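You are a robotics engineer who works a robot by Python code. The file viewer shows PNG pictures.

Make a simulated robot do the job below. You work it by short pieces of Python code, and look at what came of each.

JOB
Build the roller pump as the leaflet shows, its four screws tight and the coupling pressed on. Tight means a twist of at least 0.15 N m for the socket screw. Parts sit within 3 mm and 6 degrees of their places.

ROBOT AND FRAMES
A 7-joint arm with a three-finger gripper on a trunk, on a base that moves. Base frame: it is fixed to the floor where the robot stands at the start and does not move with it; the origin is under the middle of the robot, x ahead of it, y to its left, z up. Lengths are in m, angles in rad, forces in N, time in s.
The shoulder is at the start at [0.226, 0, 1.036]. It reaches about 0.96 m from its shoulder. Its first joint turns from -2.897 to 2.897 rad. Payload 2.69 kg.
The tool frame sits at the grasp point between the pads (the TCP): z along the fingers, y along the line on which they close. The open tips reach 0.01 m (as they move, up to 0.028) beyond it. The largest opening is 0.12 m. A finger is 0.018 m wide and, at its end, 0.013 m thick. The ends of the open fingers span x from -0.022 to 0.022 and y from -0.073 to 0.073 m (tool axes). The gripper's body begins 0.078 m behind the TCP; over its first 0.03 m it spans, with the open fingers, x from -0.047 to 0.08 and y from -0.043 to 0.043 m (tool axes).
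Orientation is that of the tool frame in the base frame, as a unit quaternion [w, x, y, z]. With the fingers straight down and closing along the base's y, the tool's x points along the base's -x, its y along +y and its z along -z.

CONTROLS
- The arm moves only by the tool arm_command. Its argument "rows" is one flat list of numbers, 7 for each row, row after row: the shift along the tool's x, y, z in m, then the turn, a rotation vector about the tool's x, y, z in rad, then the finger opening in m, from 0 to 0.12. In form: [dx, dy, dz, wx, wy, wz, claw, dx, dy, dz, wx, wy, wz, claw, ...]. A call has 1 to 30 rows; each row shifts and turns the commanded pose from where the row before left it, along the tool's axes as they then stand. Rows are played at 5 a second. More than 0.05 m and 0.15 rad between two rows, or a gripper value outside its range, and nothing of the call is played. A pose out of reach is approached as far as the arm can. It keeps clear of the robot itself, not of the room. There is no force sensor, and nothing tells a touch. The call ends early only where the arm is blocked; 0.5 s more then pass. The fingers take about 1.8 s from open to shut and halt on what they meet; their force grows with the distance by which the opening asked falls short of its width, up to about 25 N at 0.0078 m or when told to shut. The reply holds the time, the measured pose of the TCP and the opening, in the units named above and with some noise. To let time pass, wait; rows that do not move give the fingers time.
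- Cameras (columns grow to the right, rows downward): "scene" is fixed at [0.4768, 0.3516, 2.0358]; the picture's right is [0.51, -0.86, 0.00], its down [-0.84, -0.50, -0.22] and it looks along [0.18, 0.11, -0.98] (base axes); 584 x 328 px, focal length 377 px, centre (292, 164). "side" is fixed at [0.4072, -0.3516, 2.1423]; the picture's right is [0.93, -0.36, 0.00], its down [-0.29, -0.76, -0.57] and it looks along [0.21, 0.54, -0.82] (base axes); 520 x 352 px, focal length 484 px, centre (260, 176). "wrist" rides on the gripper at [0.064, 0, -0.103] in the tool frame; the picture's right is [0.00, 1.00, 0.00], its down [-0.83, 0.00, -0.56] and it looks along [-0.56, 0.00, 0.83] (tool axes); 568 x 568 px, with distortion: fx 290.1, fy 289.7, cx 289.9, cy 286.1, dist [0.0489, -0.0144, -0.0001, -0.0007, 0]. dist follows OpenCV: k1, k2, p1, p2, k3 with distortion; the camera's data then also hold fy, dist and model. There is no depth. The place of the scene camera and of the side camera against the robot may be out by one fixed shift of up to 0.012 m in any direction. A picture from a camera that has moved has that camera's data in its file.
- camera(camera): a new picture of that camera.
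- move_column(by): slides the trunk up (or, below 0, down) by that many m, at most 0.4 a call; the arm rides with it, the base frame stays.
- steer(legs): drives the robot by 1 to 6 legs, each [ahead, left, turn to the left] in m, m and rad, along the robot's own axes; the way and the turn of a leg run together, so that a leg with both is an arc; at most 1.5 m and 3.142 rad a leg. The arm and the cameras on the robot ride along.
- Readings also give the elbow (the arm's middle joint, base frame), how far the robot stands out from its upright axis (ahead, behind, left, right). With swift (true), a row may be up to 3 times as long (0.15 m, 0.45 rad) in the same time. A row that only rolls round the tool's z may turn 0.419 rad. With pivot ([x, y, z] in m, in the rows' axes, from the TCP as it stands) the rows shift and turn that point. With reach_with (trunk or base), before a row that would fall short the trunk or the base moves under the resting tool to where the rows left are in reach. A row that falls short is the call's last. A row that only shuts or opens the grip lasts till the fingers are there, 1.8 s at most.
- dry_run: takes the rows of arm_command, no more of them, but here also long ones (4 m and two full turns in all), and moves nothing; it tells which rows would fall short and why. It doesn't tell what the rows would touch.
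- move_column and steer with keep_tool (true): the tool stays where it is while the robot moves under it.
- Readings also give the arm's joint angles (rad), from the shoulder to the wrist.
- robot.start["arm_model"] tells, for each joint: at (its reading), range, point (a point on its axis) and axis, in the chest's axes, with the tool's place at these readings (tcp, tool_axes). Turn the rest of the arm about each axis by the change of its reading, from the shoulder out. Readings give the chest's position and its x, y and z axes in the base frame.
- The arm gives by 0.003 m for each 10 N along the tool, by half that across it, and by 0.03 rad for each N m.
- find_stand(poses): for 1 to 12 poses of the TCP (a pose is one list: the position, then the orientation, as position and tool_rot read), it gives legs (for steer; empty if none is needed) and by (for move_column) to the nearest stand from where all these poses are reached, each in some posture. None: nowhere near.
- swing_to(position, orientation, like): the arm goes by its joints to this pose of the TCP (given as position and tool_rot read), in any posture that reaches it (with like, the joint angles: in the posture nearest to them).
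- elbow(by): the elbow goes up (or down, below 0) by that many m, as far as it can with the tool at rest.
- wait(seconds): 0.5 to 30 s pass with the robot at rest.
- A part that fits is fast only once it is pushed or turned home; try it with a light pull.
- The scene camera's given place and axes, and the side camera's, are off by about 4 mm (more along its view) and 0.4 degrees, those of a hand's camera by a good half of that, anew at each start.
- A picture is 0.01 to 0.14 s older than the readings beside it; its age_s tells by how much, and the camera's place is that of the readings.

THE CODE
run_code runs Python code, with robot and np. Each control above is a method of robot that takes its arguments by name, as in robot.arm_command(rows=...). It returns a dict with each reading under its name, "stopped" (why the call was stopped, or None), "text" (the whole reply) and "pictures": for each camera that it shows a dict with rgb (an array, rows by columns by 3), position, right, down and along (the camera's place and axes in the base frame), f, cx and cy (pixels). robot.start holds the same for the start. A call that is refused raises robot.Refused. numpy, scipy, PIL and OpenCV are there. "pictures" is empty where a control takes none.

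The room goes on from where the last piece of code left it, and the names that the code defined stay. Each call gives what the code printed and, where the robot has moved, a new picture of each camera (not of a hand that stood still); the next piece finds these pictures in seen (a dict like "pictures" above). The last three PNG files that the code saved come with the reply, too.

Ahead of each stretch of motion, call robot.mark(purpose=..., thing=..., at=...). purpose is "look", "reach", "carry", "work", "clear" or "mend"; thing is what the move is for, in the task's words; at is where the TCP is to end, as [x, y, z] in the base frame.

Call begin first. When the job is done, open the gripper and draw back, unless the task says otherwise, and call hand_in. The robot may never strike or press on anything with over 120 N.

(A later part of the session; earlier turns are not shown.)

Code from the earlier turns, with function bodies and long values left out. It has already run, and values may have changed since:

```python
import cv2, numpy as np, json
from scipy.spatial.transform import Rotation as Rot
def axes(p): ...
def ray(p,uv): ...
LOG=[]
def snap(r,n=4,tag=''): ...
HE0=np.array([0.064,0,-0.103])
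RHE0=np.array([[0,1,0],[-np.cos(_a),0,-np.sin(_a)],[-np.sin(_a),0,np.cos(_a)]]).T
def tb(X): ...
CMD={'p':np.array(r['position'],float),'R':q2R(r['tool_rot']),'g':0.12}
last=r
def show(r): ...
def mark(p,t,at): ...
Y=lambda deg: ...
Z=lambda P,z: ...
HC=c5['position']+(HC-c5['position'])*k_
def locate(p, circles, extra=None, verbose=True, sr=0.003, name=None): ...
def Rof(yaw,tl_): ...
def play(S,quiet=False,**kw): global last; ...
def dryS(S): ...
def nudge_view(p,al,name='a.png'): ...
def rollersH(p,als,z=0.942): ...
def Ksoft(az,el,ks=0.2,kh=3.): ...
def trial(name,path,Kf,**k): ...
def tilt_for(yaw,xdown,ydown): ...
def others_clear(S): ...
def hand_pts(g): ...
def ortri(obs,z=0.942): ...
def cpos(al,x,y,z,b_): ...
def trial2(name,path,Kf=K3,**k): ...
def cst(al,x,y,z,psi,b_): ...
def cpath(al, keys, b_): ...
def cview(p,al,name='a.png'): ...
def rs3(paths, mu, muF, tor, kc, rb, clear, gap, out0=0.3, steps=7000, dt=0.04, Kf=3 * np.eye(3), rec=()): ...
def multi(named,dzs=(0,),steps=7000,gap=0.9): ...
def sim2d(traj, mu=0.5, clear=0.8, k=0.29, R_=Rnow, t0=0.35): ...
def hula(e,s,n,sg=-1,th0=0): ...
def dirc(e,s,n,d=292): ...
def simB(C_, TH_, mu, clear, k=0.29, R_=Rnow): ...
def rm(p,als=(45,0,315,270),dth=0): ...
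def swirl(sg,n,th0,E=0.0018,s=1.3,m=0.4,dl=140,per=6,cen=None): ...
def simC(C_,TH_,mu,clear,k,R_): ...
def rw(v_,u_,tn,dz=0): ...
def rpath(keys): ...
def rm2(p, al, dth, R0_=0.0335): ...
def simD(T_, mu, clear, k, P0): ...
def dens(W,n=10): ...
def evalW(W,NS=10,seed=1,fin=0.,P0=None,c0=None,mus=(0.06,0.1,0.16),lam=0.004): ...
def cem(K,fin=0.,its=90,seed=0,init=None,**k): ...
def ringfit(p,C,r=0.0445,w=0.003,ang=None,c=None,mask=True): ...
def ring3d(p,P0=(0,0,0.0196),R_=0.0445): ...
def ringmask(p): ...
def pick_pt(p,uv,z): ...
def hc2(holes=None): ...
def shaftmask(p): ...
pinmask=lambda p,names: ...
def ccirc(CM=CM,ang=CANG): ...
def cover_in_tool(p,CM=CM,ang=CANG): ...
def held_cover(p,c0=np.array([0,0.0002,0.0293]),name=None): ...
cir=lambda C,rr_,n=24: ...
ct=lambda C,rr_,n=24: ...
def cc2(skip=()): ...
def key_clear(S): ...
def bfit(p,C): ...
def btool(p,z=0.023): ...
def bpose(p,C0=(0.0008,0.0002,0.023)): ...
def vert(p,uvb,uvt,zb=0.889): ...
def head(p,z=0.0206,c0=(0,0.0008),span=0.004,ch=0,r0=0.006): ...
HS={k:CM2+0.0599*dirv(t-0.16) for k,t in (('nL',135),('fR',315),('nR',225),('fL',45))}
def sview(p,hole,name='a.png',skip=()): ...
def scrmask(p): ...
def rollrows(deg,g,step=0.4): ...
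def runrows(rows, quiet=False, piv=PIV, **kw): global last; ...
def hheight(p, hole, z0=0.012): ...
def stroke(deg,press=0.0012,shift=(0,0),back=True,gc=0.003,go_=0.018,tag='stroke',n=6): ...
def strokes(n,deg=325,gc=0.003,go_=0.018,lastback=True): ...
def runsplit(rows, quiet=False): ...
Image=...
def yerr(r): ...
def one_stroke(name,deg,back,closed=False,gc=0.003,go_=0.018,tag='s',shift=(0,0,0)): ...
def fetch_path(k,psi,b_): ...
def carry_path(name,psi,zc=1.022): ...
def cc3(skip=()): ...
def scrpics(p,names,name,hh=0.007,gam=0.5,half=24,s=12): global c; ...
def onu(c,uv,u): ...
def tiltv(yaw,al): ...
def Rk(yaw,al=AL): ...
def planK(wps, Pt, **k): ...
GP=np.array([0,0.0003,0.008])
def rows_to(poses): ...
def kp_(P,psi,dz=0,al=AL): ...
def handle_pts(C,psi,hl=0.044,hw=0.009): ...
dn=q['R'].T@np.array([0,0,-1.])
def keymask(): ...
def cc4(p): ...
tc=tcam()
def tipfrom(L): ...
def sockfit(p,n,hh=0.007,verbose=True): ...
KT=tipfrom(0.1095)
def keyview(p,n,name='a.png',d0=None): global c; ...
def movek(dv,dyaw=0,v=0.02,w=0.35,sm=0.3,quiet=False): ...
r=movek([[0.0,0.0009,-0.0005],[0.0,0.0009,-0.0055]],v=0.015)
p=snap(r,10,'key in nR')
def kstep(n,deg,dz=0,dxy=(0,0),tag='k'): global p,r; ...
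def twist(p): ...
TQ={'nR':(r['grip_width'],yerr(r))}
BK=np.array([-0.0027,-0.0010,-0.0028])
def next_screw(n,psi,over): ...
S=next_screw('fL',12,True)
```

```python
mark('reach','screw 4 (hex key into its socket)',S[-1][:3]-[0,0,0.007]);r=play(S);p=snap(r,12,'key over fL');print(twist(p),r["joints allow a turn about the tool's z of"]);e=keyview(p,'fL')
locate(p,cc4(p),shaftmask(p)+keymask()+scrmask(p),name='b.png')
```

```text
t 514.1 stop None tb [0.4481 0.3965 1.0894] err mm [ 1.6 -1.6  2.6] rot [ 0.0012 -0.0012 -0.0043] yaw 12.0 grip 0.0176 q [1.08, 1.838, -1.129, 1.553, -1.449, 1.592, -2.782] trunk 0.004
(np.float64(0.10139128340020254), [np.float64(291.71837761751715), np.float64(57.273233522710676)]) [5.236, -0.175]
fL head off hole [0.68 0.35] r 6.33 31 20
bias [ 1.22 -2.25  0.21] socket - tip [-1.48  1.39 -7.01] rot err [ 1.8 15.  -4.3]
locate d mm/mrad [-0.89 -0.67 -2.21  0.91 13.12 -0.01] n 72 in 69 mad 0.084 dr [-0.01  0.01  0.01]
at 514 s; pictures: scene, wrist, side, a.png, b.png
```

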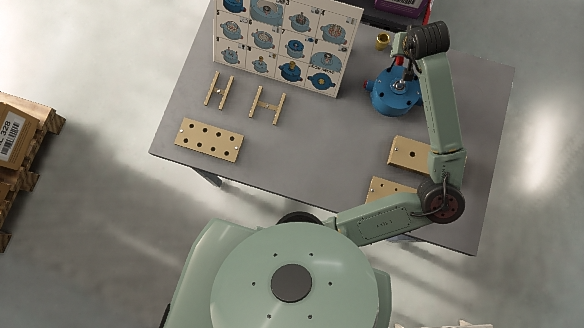

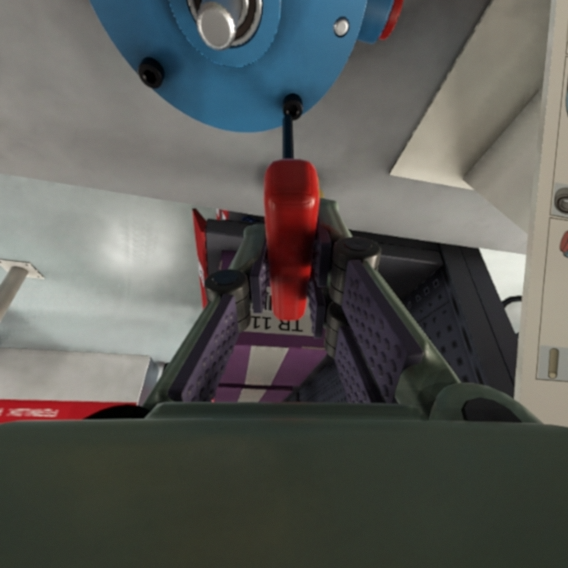

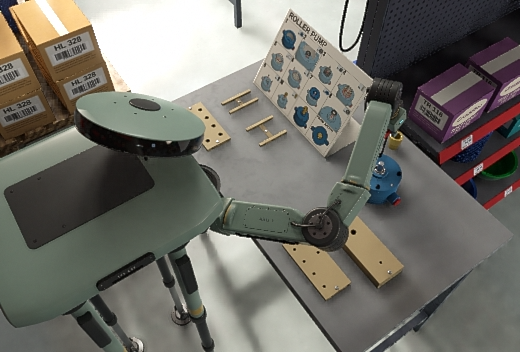

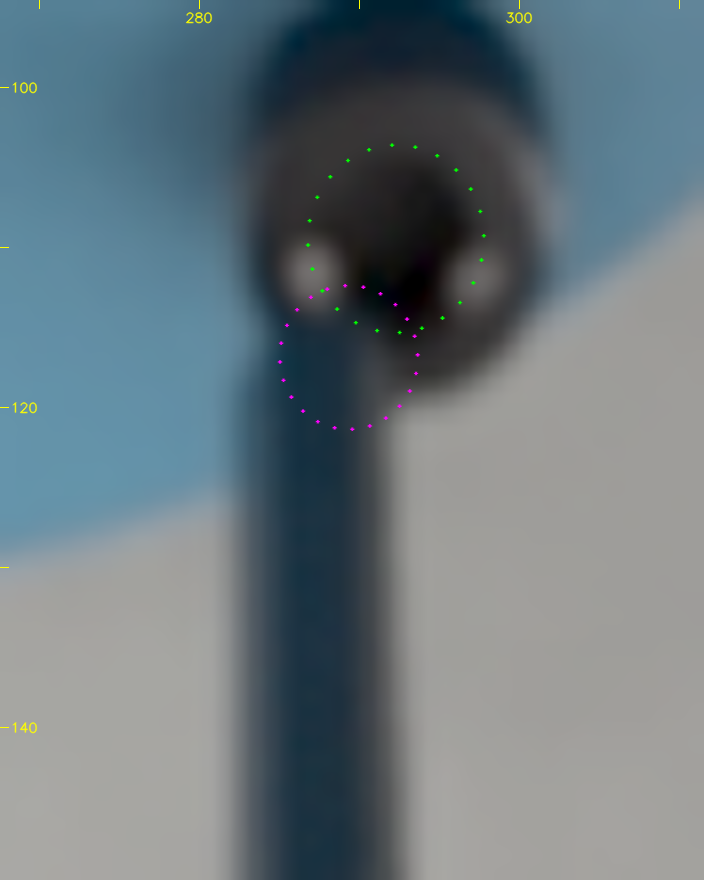

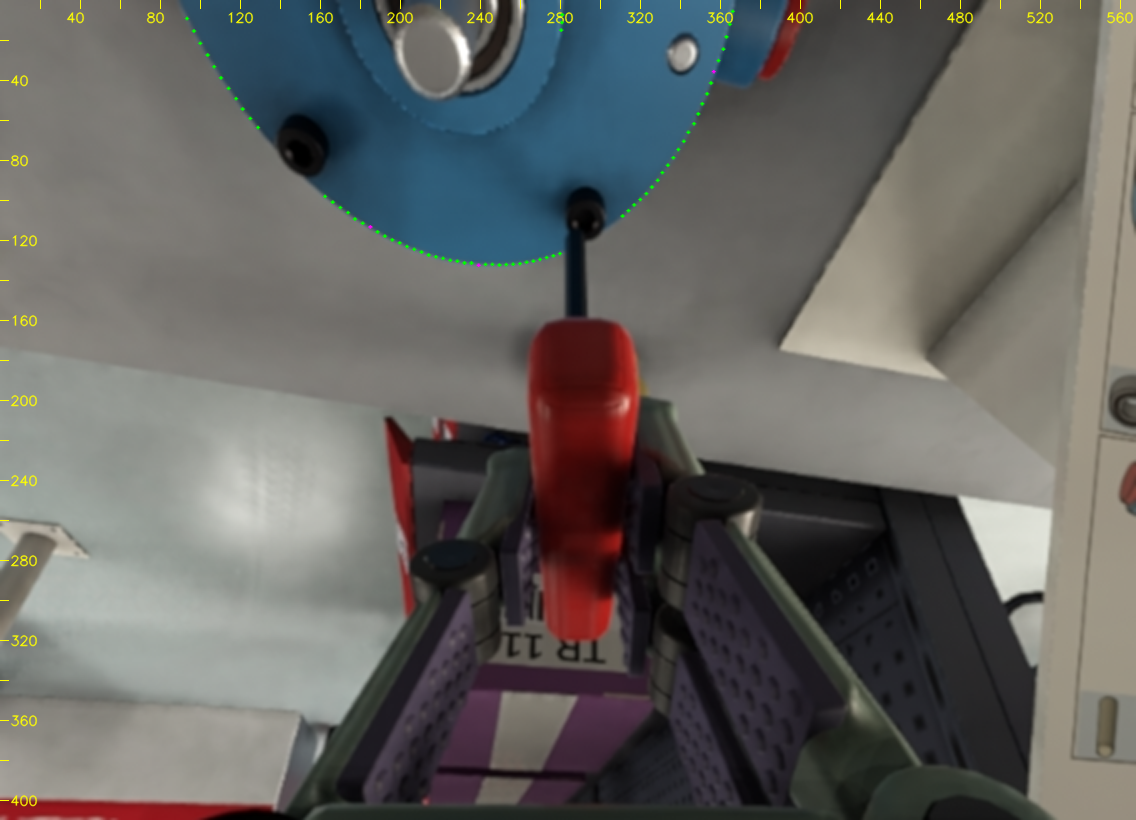

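```python
def resnap(tag,n=12):
    rr=[robot.camera(camera='wrist') for i in range(4)];r_=dict(rr[-1])
    r_['position']=np.mean([x['position'] for x in rr],0);show(r_);return snap(r_,n,tag)
p=resnap('key over fL2')
def shaft_u(p,rows=range(132,156)):
    g=p['rgb'].astype(float).mean(2);cs=[]
    for y in rows:
        row=g[y,276:303];bl,br=row[:3].mean(),row[-3:].mean();lo=row.min();bg=np.linspace(bl,br,len(row));w_=np.clip((bg-row)/(bg-lo)*1.6-0.3,0,1);cs.append(276+(w_*np.arange(len(row))).sum()/w_.sum())
    k=np.polyfit(list(rows),cs,1);return np.round([np.mean(cs),np.polyval(k,117)],2)
def hend(p):
    im=p['rgb'].astype(float);red=im[...,0]-0.5*(im[...,1]+im[...,2]);col=red[148:172,286:297].mean(1);hi=col[-6:].mean();lo=col[:5].mean();a_=172-np.clip((col-lo)/(hi-lo),0,1).sum()
    col=red[308:330,285:294].mean(1);hi=col[:6].mean();lo=col[-4:].mean();b_=308+np.clip((col-lo)/(hi-lo),0,1).sum();return np.round([a_,b_],2)
for q in LOG[-8:]: print(q['tag'],shaft_u(q),hend(q))
def tipfrom2(u,v,L):
    o_,v_=ray(tc,np.array([u,v]));return o_+v_*((L-(o_-GP)@dn)/(v_@dn))
KT0=KT.copy();KT=tipfrom2(287.2,117.8,0.1095);e=keyview(p,'fL');print(p['d'])
```

```text
Traceback (most recent call last):
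  File "code217", line 5, in <module>
    p=resnap('key over fL2')
  File "code217", line 4, in resnap
    r_['position']=np.mean([x['position'] for x in rr],0);show(r_);return snap(r_,n,tag)
                            ~^^^^^^^^^^^^
KeyError: 'position'
at 514 s; pictures: none, as the robot has not moved
```

```python
def resnap(tag,n=12):
    q=snap(last,n,tag);M=axes(q);U_,_,Vt=np.linalg.svd(M@RHE0.T);R_=U_@Vt;t_=q['position']-R_@HE0
    print('moved since reply',np.round((t_-q['tcp'])*1e3,1),np.round(Rot.from_matrix(R_@q['R'].T).as_rotvec()*1e3,1));q['R']=R_;q['tcp']=t_;return q
p=resnap('key over fL2')
def shaft_u(p,rows=range(132,156)):
    g=p['rgb'].astype(float).mean(2);cs=[]
    for y in rows:
        row=g[y,276:303];bl,br=row[:3].mean(),row[-3:].mean();lo=row.min();bg=np.linspace(bl,br,len(row));w_=np.clip((bg-row)/(bg-lo)*1.6-0.3,0,1);cs.append(276+(w_*np.arange(len(row))).sum()/w_.sum())
    k=np.polyfit(list(rows),cs,1);return np.round([np.mean(cs),np.polyval(k,117)],2)
def hend(p):
    im=p['rgb'].astype(float);red=im[...,0]-0.5*(im[...,1]+im[...,2]);col=red[148:172,286:297].mean(1);hi=col[-6:].mean();lo=col[:5].mean();a_=172-np.clip((col-lo)/(hi-lo),0,1).sum()
    col=red[308:330,285:294].mean(1);hi=col[:6].mean();lo=col[-4:].mean();b_=308+np.clip((col-lo)/(hi-lo),0,1).sum();return np.round([a_,b_],2)
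for q in LOG[-8:]: print(q['tag'],shaft_u(q),hend(q))
def tipfrom2(u,v,L):
    o_,v_=ray(tc,np.array([u,v]));return o_+v_*((L-(o_-GP)@dn)/(v_@dn))
KT0=KT.copy();KT=tipfrom2(287.2,117.8,0.1095);e=keyview(p,'fL');print(p['d'])
```

```text
moved since reply [-2.6  0.5 -2.6] [-2.1  0.6  2.9]
code218:9: RuntimeWarning: invalid value encountered in divide
  row=g[y,276:303];bl,br=row[:3].mean(),row[-3:].mean();lo=row.min();bg=np.linspace(bl,br,len(row));w_=np.clip((bg-row)/(bg-lo)*1.6-0.3,0,1);cs.append(276+(w_*np.arange(len(row))).sum()/w_.sum())
key held [nan nan] [161.23 321.16]
key over nR [289.11 289.23] [160.67 321.1 ]
key low nR [289.14 289.27] [160.65 321.02]
key in nR [288.67 288.47] [160.69 321.02]
k nR [288.05 287.74] [162.21 320.98]
k nR [287.46 287.06] [161.44 320.7 ]
key over fL [287.51 286.99] [159.79 320.63]
key over fL2 [287.51 286.99] [159.77 320.62]
fL head off hole [0.45 0.47] r 6.33 31 20
bias [ 0.89 -1.92  0.22] socket - tip [-2.57  2.32 -7.  ] rot err [ 0.2 14.  -1.3]
[ 0.0019 -0.0008  0.0003  0.0011  0.0146  0.0001]
at 514 s; pictures: a.png
```

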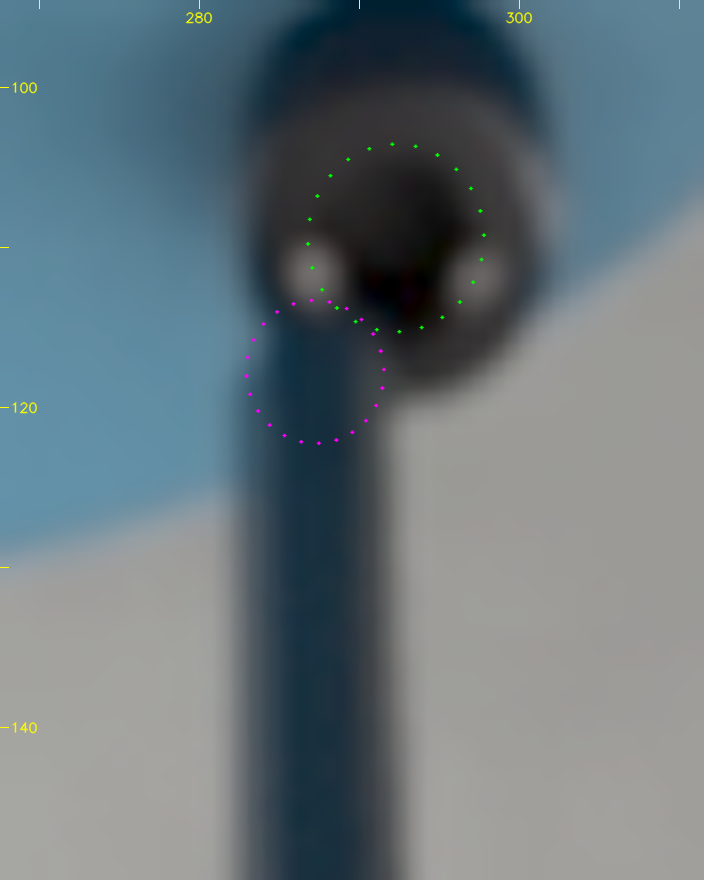

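```python
r=movek(e+[0,0,0.002]);p=resnap('key low fL');e=keyview(p,'fL')
```

```text
t 515.2 stop None tb [0.4454 0.4001 1.0804] err mm [ 0.6 -1.1 -1.4] rot [ 0.0012 -0.0012 -0.0043] yaw 12.0 grip 0.0176 q [1.084, 1.831, -1.134, 1.574, -1.454, 1.585, -2.766] trunk 0.004
moved since reply [ 0.6 -0.2  0.9] [-2.9  0.   2.6]
fL head off hole [0.61 0.41] r 6.32 31 20
bias [ 1.5  -1.48 -0.66] socket - tip [ 0.13 -0.55 -1.12] rot err [ 0.7 18.9 -1.7]
at 515 s; pictures: scene, wrist, side, a.png
```

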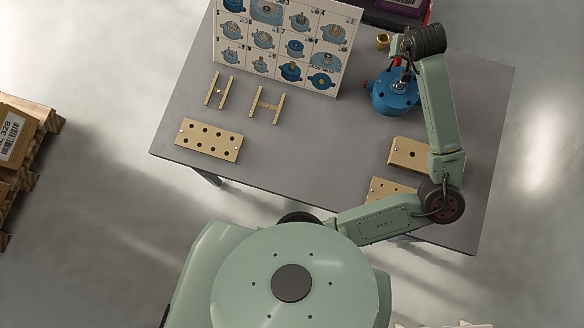

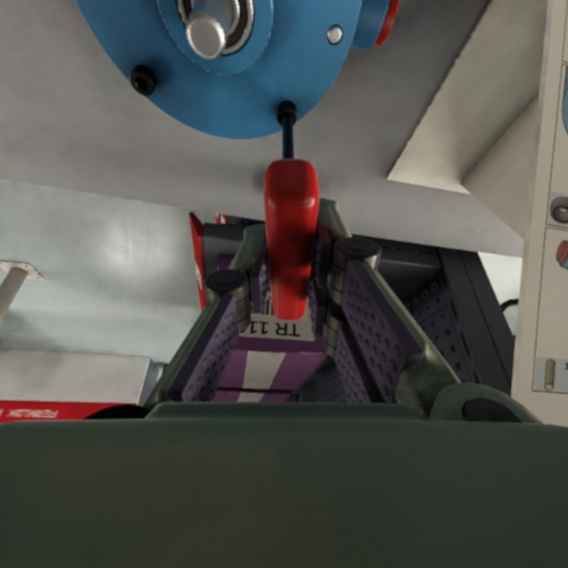

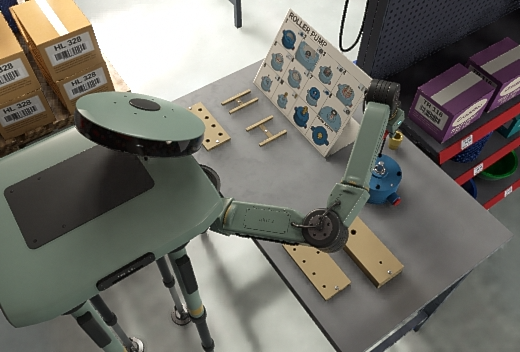

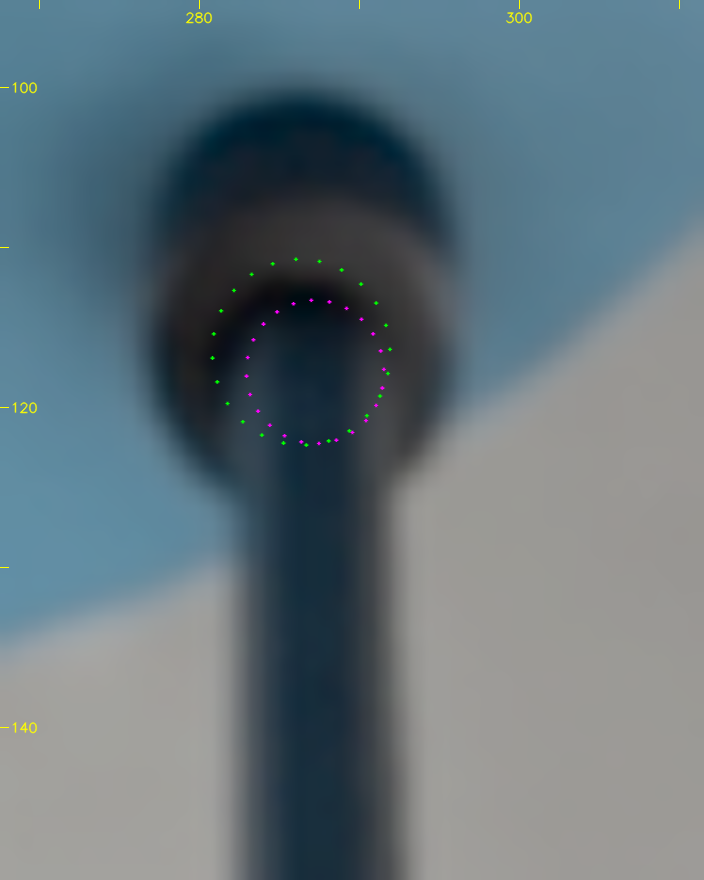

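```python
def kreport(n,tag='k'):
    global p
    p=resnap(tag+' '+n,8);e=keyview(p,n);ye=Rot.from_matrix(p['R']@CMD['R'].T).as_rotvec()[2]
    print('   z err',round((p['tcp'][2]-CMD['p'][2])*1e3,1),'opening',r['grip_width'],'twist deg',round(twist(p)[0],2),'yaw err',round(ye,4),'shaft',shaft_u(p),hend(p));return e
def kstep(n,deg,dz=0,dxy=(0,0),tag='k'):
    global r
    r=movek([dxy[0],dxy[1],dz],-deg,w=0.5,sm=0.3);return kreport(n,tag)
mark('work','screw 4 (tighten with hex key)',CMD['p']-[0,0,0.0055])
r=movek([[0.0001,-0.0004,-0.0045],[0.0001,-0.0004,-0.0055]],[0,-10],v=0.015,w=0.5);e=kreport('fL')
```

```text
t 516.5 stop None tb [0.4447 0.3994 1.0781] err mm [-0.2 -1.9  1.8] rot [ 0.0014 -0.005   0.0016] yaw 2.0 grip 0.018 q [1.089, 1.859, -1.166, 1.611, -1.492, 1.578, -2.576] trunk 0.004
moved since reply [-0.8 -1.6 -0.5] [-2.6 -0.6  2.6]
fL head off hole [0.52 0.23] r 6.38 31 20
bias [-1.63 -3.8   1.62] socket - tip [1.03 0.8  2.1 ] rot err [10.8  1.5  4.1]
   z err 1.3 opening 0.018 twist deg 2.56 yaw err 0.0042 shaft [288.12 287.59] [160.18 320.28]
at 516 s; pictures: scene, wrist, side, a.png
```

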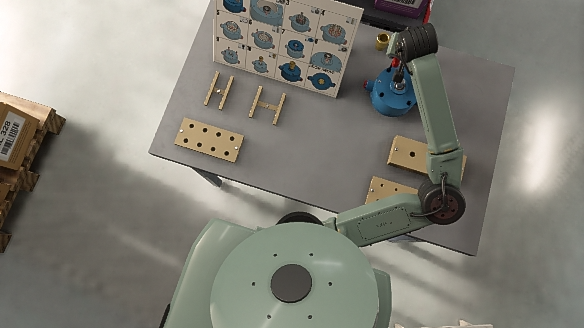

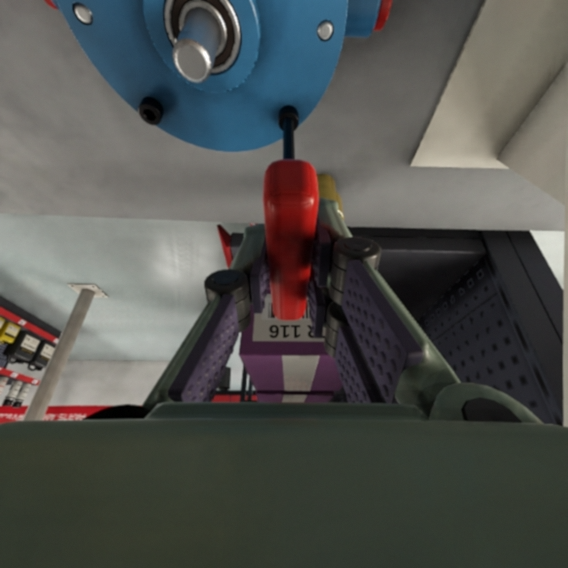

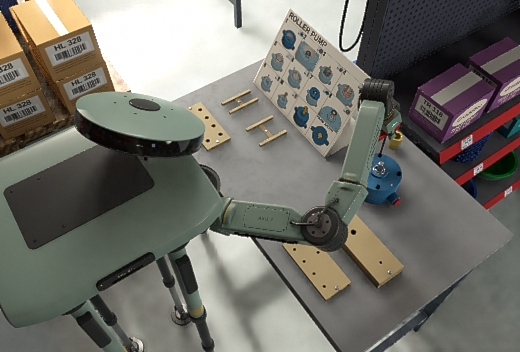

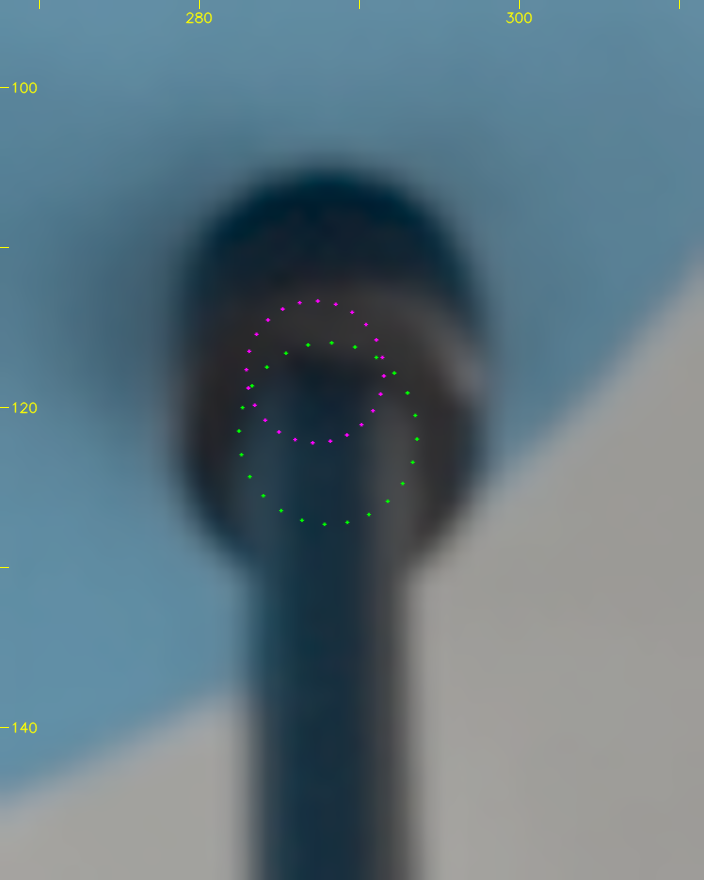

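```python
def twist(p):
    im=p['rgb'].astype(float);red=im[...,0]-im[...,1]*1.3;cs=[];ws=[]
    for y in range(176,196):
        row=red[y,245:335];pk=np.percentile(row[row>20],25);w_=np.clip((row-5)/(pk-5),0,1);cs.append(245+(w_*np.arange(len(row))).sum()/w_.sum());ws.append(w_.sum())
    return np.degrees((np.mean(cs)-291.5)/290*0.094/0.04),[np.mean(cs),np.mean(ws)]
print([(q['tag'],round(twist(q)[0],2)) for q in LOG[-9:]])
e=kstep('fL',6,0)
```

```text
[('key over nR', np.float64(0.1)), ('key low nR', np.float64(0.07)), ('key in nR', np.float64(0.16)), ('k nR', np.float64(0.32)), ('k nR', np.float64(-0.67)), ('key over fL', np.float64(-0.1)), ('key over fL2', np.float64(-0.1)), ('key low fL', np.float64(-0.16)), ('k fL', np.float64(-0.08))]
t 517.2 stop None tb [0.445  0.3995 1.0781] err mm [-0.1 -1.8  1.8] rot [ 0.0019 -0.0063  0.0013] yaw -4.0 grip 0.018 q [1.082, 1.881, -1.185, 1.62, -1.511, 1.585, -2.459] trunk 0.004
moved since reply [-0.8 -1.8 -2. ] [-4.3  1.7  3.5]
fL head off hole [0.36 0.23] r 6.4 31 20
bias [-2.24 -3.69  1.58] socket - tip [0.81 0.84 2.13] rot err [ 9.5 -4.1  4.7]
   z err -0.2 opening 0.018 twist deg -0.56 yaw err 0.0048 shaft [288.38 288.1 ] [160.88 320.19]
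at 517 s; pictures: scene, wrist, side, a.png
```

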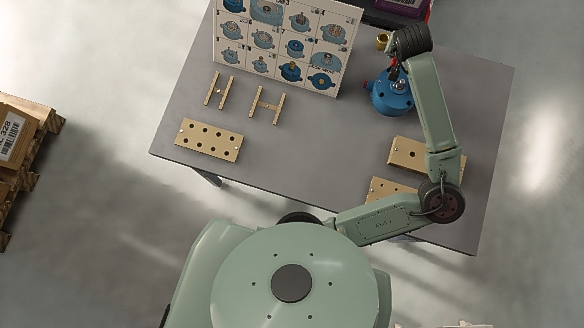

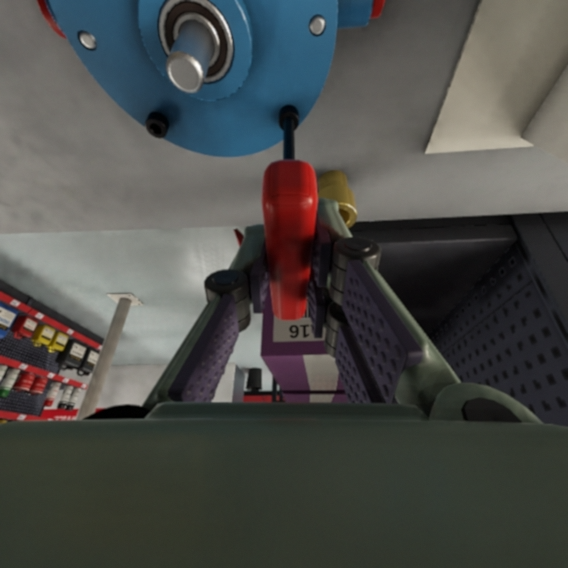

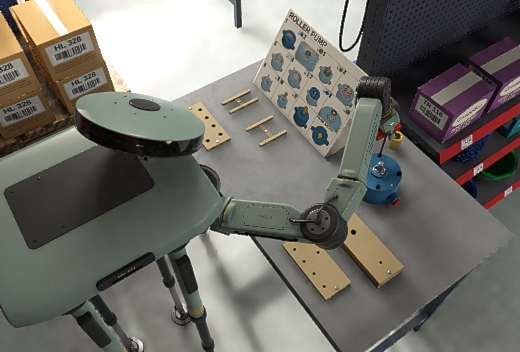

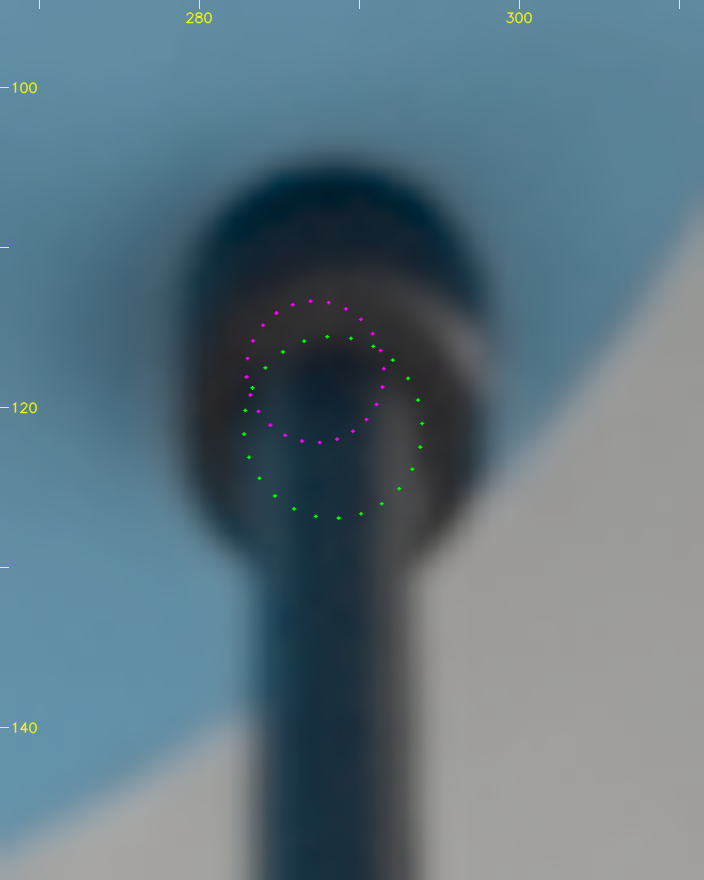

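```python
e=kstep('fL',15,0)
```

```text
t 518.1 stop None tb [0.4453 0.3998 1.0779] err mm [-0.4 -1.9  1.6] rot [-0.0021 -0.0098  0.0083] yaw -19.0 grip 0.018 q [1.051, 1.939, -1.236, 1.621, -1.546, 1.618, -2.183] trunk 0.004
moved since reply [-0.9 -0.5 -1.2] [-1.7  1.5  4.4]
fL head off hole [0.4  0.25] r 6.4 31 20
bias [-2.47 -3.41  1.77] socket - tip [0.91 0.71 1.94] rot err [ 8.3 -5.6 12.6]
   z err 0.3 opening 0.018 twist deg -0.47 yaw err 0.0127 shaft [288.28 288.01] [160.9  319.86]
at 518 s; pictures: scene, wrist, side, a.png
```

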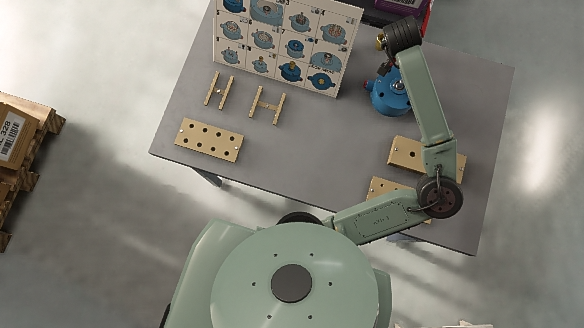

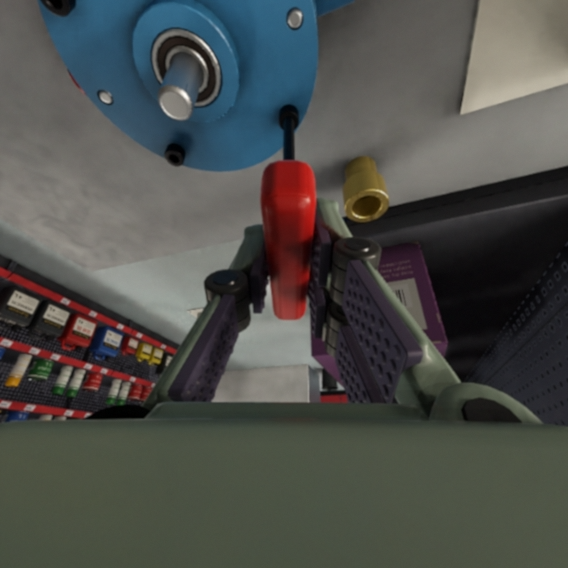

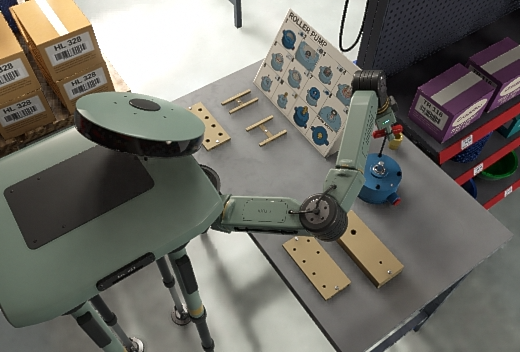

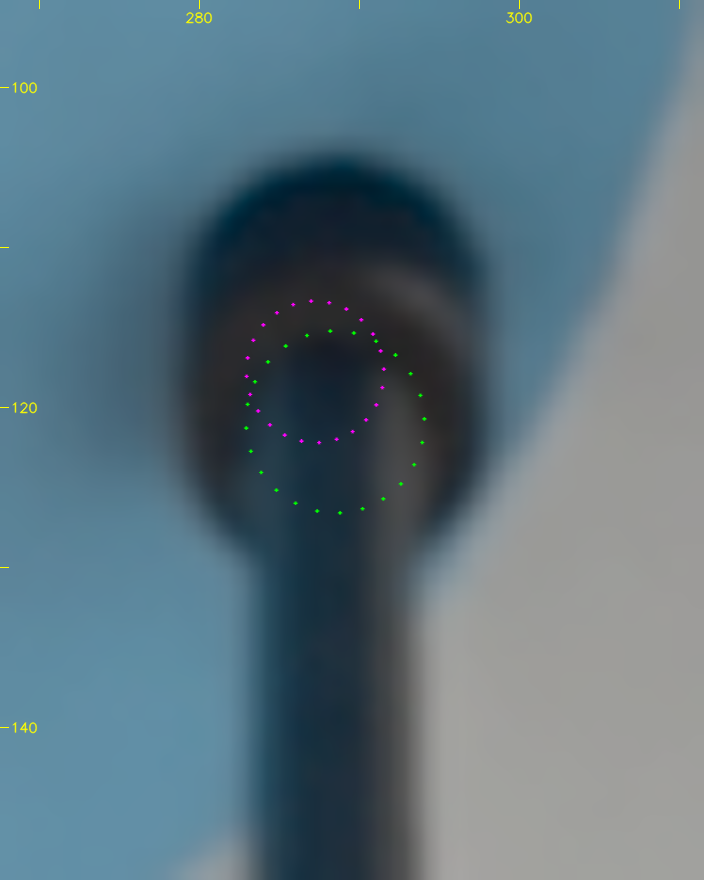

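```python
TQ['fL']=(r['grip_width'],yerr(r));BK=np.array([-0.0018,-0.0018,-0.0015])
S=next_screw('nL',12,False)
mark('reach','screw 1 (hex key into its socket)',S[-1][:3]-[0,0,0.007]);r=play(S);p=resnap('key over nL');print(twist(p),shaft_u(p),hend(p),Rot.from_matrix(p['R']@CMD['R'].T).as_rotvec());e=keyview(p,'nL')
```

```text
9 [(0.06, 0.959), (0.06, 0.964), (0.056, 0.975), (0.048, 0.982), (0.043, 0.983), (0.049, 0.982), (0.058, 0.976), (0.06, 0.97), (0.06, 0.967)]
9 every row is in reach
t 520.4 stop None tb [0.3606 0.4003 1.0841] err mm [ 0.  -0.8 -1.4] rot [ 0.0019 -0.0015  0.0023] yaw 12.0 grip 0.018 q [1.271, 1.799, -1.023, 1.852, -1.382, 1.623, -2.66] trunk 0.004
moved since reply [-0.7 -0.2 -1.1] [-1.2 -1.   1.8]
(np.float64(-0.12920002059902566), [np.float64(291.2217276304688), np.float64(53.67635925610652)]) [287.45 286.93] [158.54 320.59] [ 0.0006 -0.0025  0.0041]
nL head off hole [-0.05 -0.32] r 6.35 31 20
bias [-2.64 -1.86 -1.24] socket - tip [ 0.41 -0.88 -4.26] rot err [ 5.2 -3.3  4.1]
at 520 s; pictures: scene, wrist, side, a.png
```

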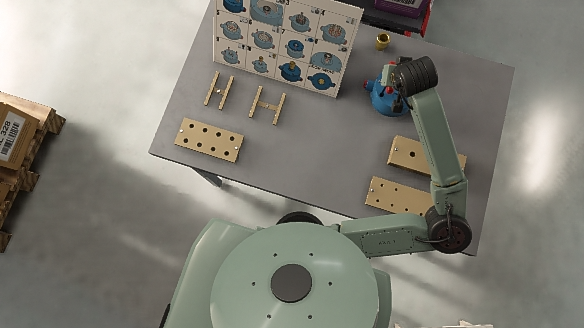

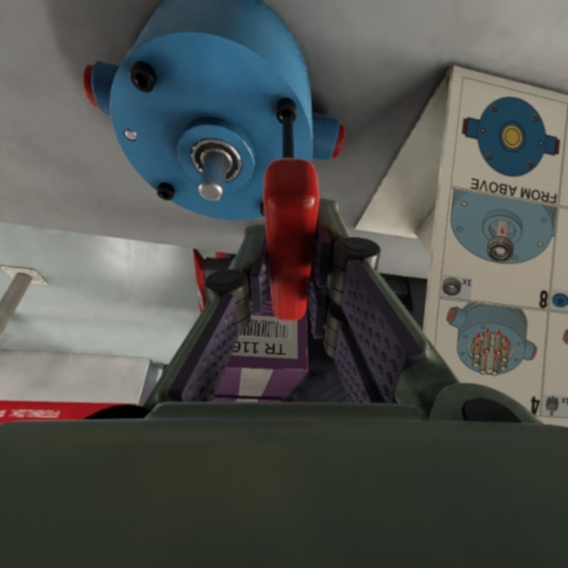

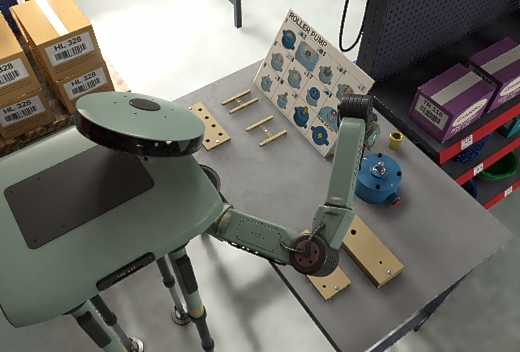

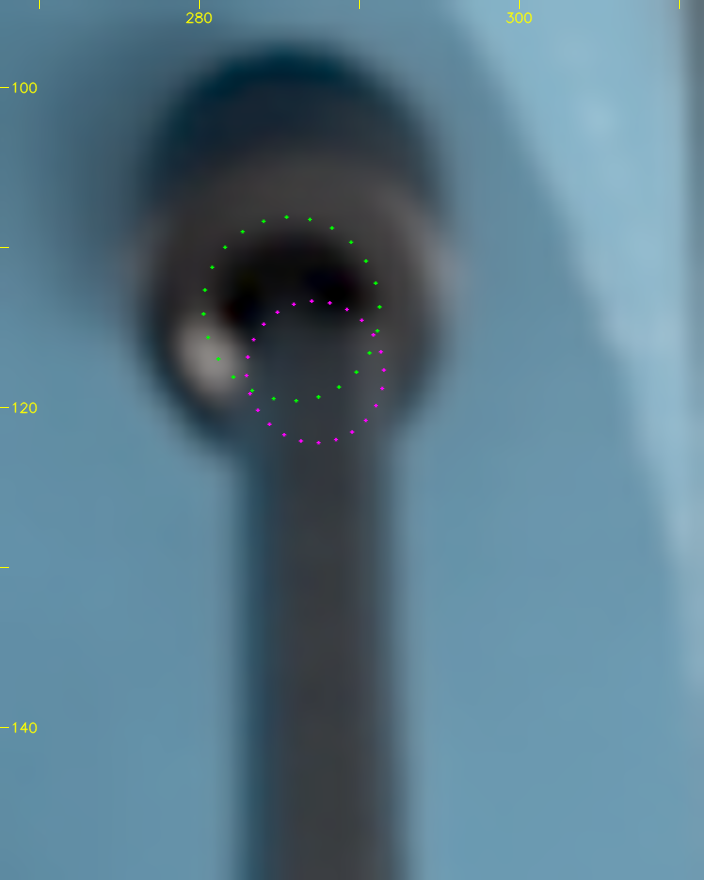

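```python
def edges_h(p):
    im=p['rgb'].astype(float);red=(im[...,0]+5)/(im[...,1]+im[...,2]+10);out=[]
    for rws in (range(180,196),range(225,235),range(296,308)):
        L_=[];R_=[]
        for y in rws:
            row=red[y];x=290
            while row[x]>1.0 and x>240: x-=1
            L_.append(x+(1.0-row[x])/(row[x+1]-row[x]));x=290
            while row[x]>1.0 and x<340: x+=1
            R_.append(x-(1.0-row[x])/(row[x-1]-row[x]))
        out+=[np.mean(L_),np.mean(R_)]
    o=np.array(out);cn,cf=o[:2].mean(),o[4:].mean();return np.round(o,1),round(float(np.degrees(((cn-289.9)*0.094-(cf-289.9)*0.145)/290/0.075)),2)
K0=[i for i,q in enumerate(LOG) if q['tag']=='key held'][0]
for q in LOG[K0:]: print(q['tag'],*edges_h(q),q['grip'],q['q'][6])
ims=[cv2.resize(q['rgb'][150:345,240:345],None,fx=3,fy=3,interpolation=cv2.INTER_CUBIC) for q in (LOG[K0+2],LOG[K0+5],LOG[-2],LOG[-1])]
Image.fromarray(np.hstack(ims)).save('a.png')
```

```text
key held [265.  317.5 265.5 318.7 272.2 299.9] 1.8 0.0174 -2.937
key over nR [264.9 318.7 265.4 317.9 271.7 306.7] 0.73 0.0174 -2.841
key low nR [264.9 318.6 265.4 318.  271.5 306.9] 0.72 0.0174 -2.838
key in nR [265.  318.7 265.5 318.2 271.8 307. ] 0.66 0.0174 -2.831
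k nR [265.5 317.5 266.2 318.4 273.2 306.6] 0.4 0.0174 -2.543
k nR [261.9 313.9 263.7 317.4 276.3 305.3] -0.84 0.0186 -2.269
key over fL [264.7 318.2 266.  317.8 270.9 305.6] 1.0 0.0176 -2.782
key over fL2 [264.7 318.2 266.  317.8 270.8 305.6] 1.01 0.0176 -2.782
key low fL [264.5 317.8 265.9 317.7 271.9 305.7] 0.71 0.0176 -2.766
k fL [264.1 318.6 265.6 317.5 272.5 306.3] 0.56 0.018 -2.576
k fL [263.2 317.3 265.4 317.9 272.3 306.2] 0.33 0.018 -2.459
k fL [262.1 315.  264.8 317.2 273.4 305.1] -0.08 0.018 -2.183
key over nL [264.7 317.5 265.8 317.6 271.8 307.5] 0.4 0.018 -2.66
at 520 s; pictures: a.png
```

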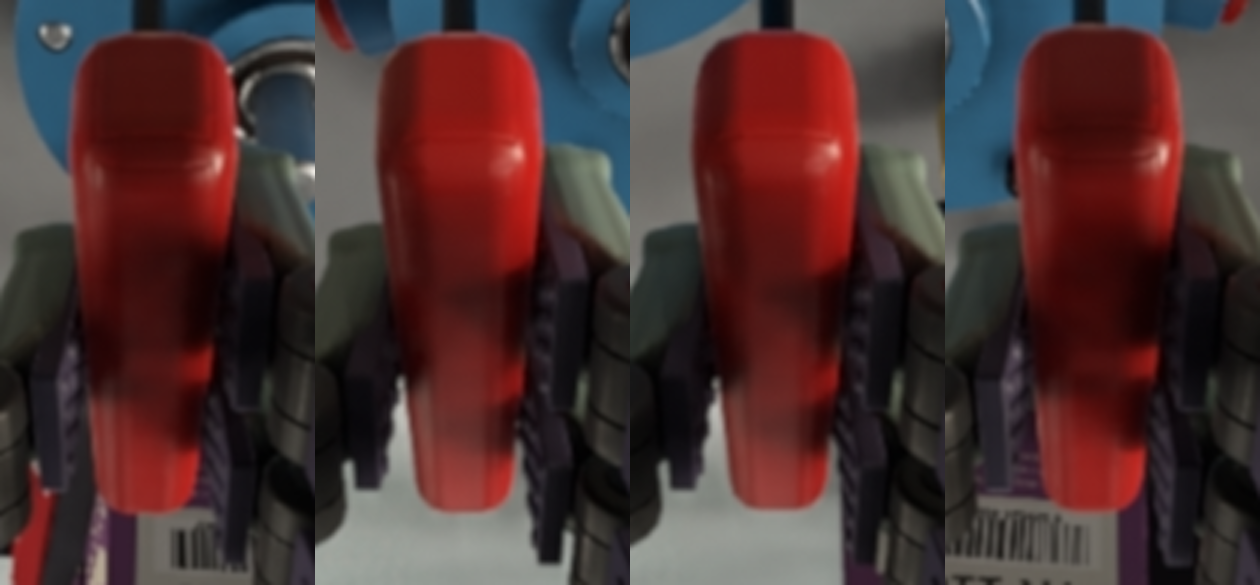

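```python
def kreport(n,tag='k'):
    global p
    p=resnap(tag+' '+n,8);e=keyview(p,n);ye=Rot.from_matrix(p['R']@CMD['R'].T).as_rotvec()[2]
    print('   z err',round((p['tcp'][2]-CMD['p'][2])*1e3,1),'opening',r['grip_width'],'twist',*edges_h(p),'yaw err',round(ye,4),'shaft',shaft_u(p),hend(p));return e
mark('work','screw 1 (tighten with hex key)',CMD['p']+e-[0,0,0.004])
r=movek([e+[0,0,0.0022],e+[0,0,-0.003],e+[0,0,-0.0042]],[0,0,-22],v=0.015,w=0.5);e=kreport('nL')
```

```text
t 522.2 stop None tb [0.3626 0.4003 1.0795] err mm [ 0.9 -0.1  2.4] rot [ 0.0007 -0.0094 -0.0008] yaw -10.0 grip 0.018 q [1.265, 1.894, -1.086, 1.895, -1.45, 1.625, -2.238] trunk 0.004
moved since reply [-0.7 -1.2 -1.2] [-0.5 -1.   5. ]
nL head off hole [0.53 0.2 ] r 6.34 31 20
bias [-1.09 -0.95  3.72] socket - tip [-1.18  0.1  -0.77] rot err [ 1.  -5.   4.1]
   z err 1.2 opening 0.018 twist [264.9 317.2 265.7 318.8 272.9 306.7] 0.32 yaw err 0.0042 shaft [287.7  287.51] [163.18 320.82]
at 522 s; pictures: scene, wrist, side, a.png
```

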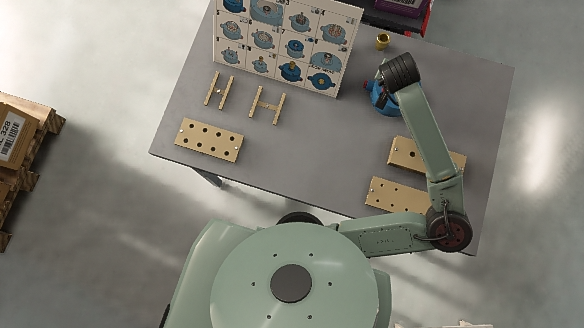

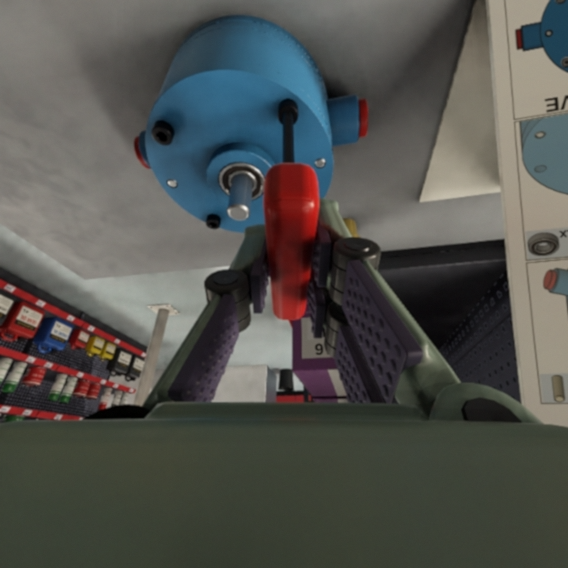

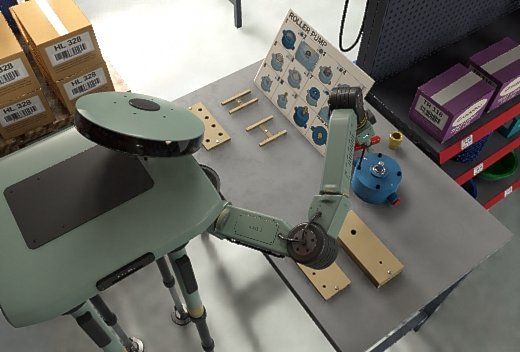

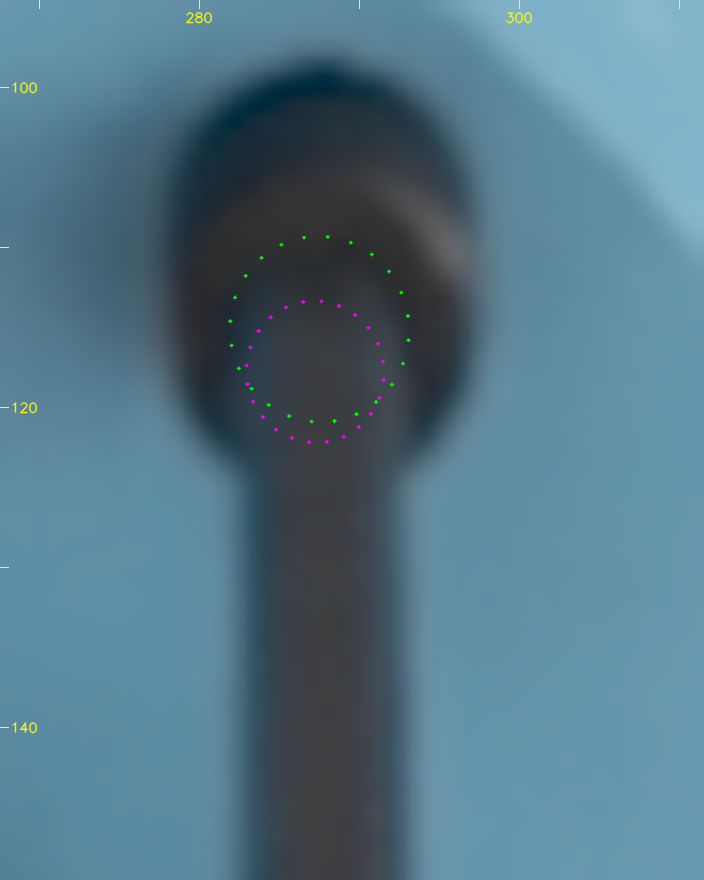

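```python
e=kstep('nL',22,0.0003,dxy=(-0.0009,0))
```

```text
t 523.6 stop None tb [0.3617 0.4017 1.0763] err mm [-0.2  0.6 -1.1] rot [-0.0024  0.0014 -0.0021] yaw -32.0 grip 0.0175 q [1.204, 1.991, -1.162, 1.871, -1.468, 1.702, -1.836] trunk 0.004
moved since reply [-0.9 -1.3 -0.2] [-1.7  1.8  4.3]
nL head off hole [0.05 0.17] r 6.3 31 20
bias [-1.72 -0.16 -0.24] socket - tip [0.94 0.13 2.89] rot err [-6.3  4.1  2.2]
   z err -1.3 opening 0.0175 twist [265.9 317.6 266.7 317.6 280.8 302. ] -0.11 yaw err 0.0022 shaft [287.99 287.51] [161.1  320.87]
at 524 s; pictures: scene, wrist, side, a.png
```

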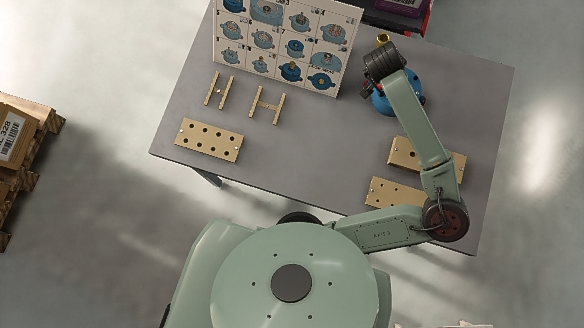

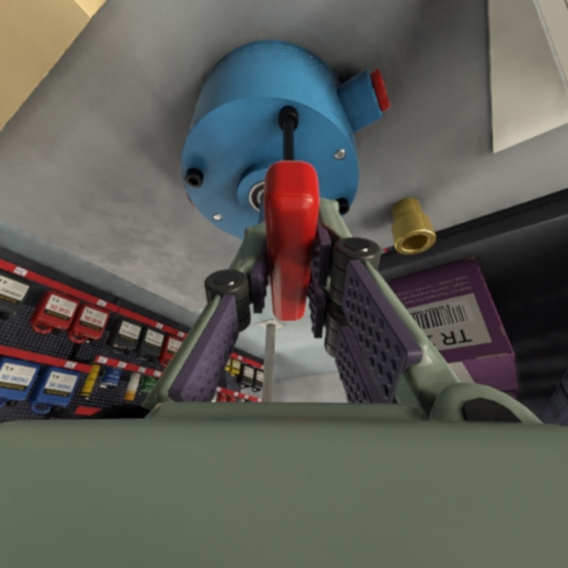

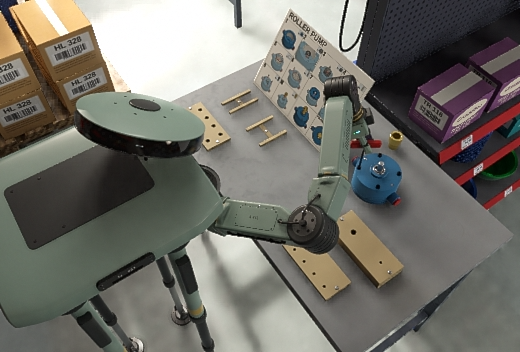

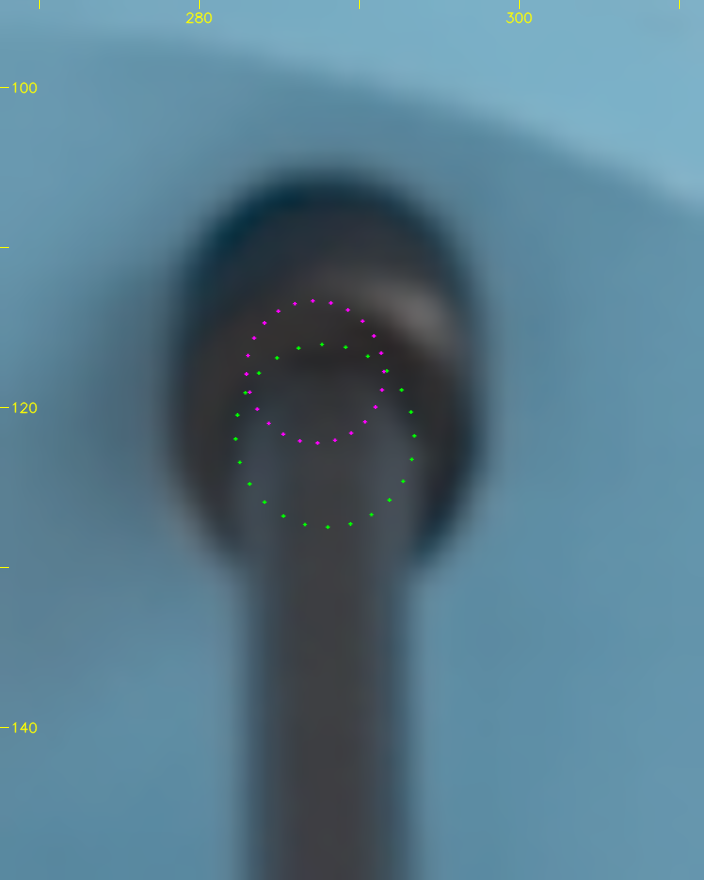

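```python
e=kstep('nL',22,0)
```

```text
Traceback (most recent call last):
  File "code227", line 2, in <module>
    e=kstep('nL',22,0)
  File "code220", line 8, in kstep
    r=movek([dxy[0],dxy[1],dz],-deg,w=0.5,sm=0.3);return kreport(n,tag)
  File "code211", line 12, in movek
    return play(planK([(T0+a_,CMD['yaw']+np.radians(b_),None) for a_,b_ in zip(dv,dy)],KT,v=v,w=w,sm=sm),quiet)
  File "code68", line 35, in play
    r=robot.arm_command(rows=[x for row in rows[i:i+30] for x in row],**kw)
Refused: row 2 steps farther than a row can; nothing moved
at 524 s; pictures: scene, wrist, side
```

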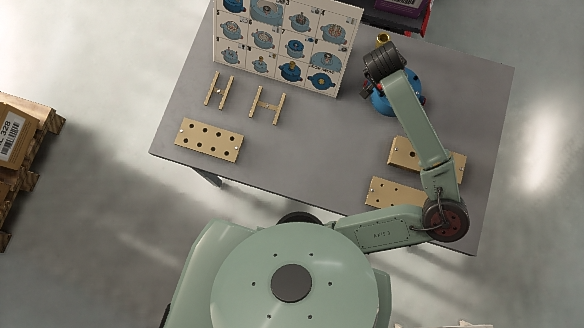

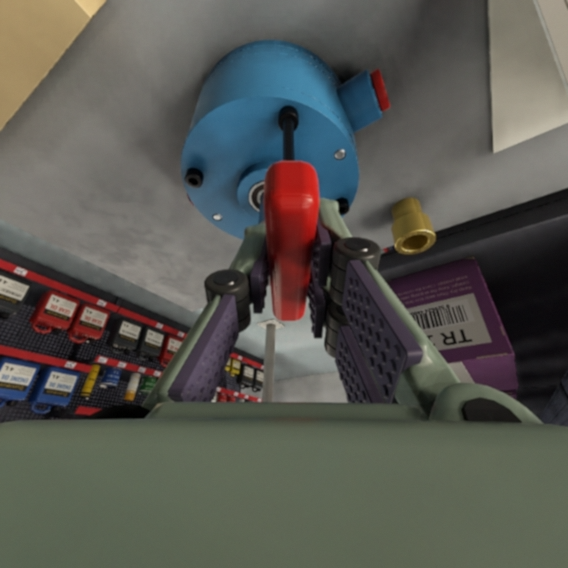

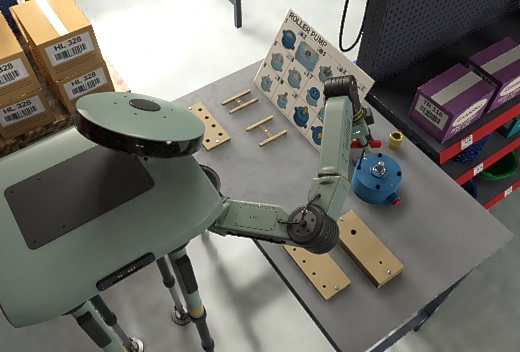

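```python
e=kstep('nL',22,-0.0001)
```

```text
t 525.1 stop None tb [0.3621 0.4014 1.0764] err mm [-0.6  0.4 -0.9] rot [-0.0035  0.0035  0.0076] yaw -54.0 grip 0.018 q [1.121, 2.08, -1.26, 1.794, -1.436, 1.785, -1.482] trunk 0.004
moved since reply [ 0.4 -1.3 -0.4] [0.4 3.  5.8]
nL head off hole [-0.23  0.1 ] r 6.42 31 20
bias [-2.96 -0.35 -0.47] socket - tip [ 1.37 -0.16  3.22] rot err [-2.6 -0.2 13.4]
code224:11: RuntimeWarning: divide by zero encountered in scalar divide
  R_.append(x-(1.0-row[x])/(row[x-1]-row[x]))
   z err -1.3 opening 0.018 twist [261.2 310.6 263.2 316.4 282.8  -inf] inf yaw err 0.0134 shaft [288.49 288.29] [160.42 321.57]
at 525 s; pictures: scene, wrist, side, a.png
```

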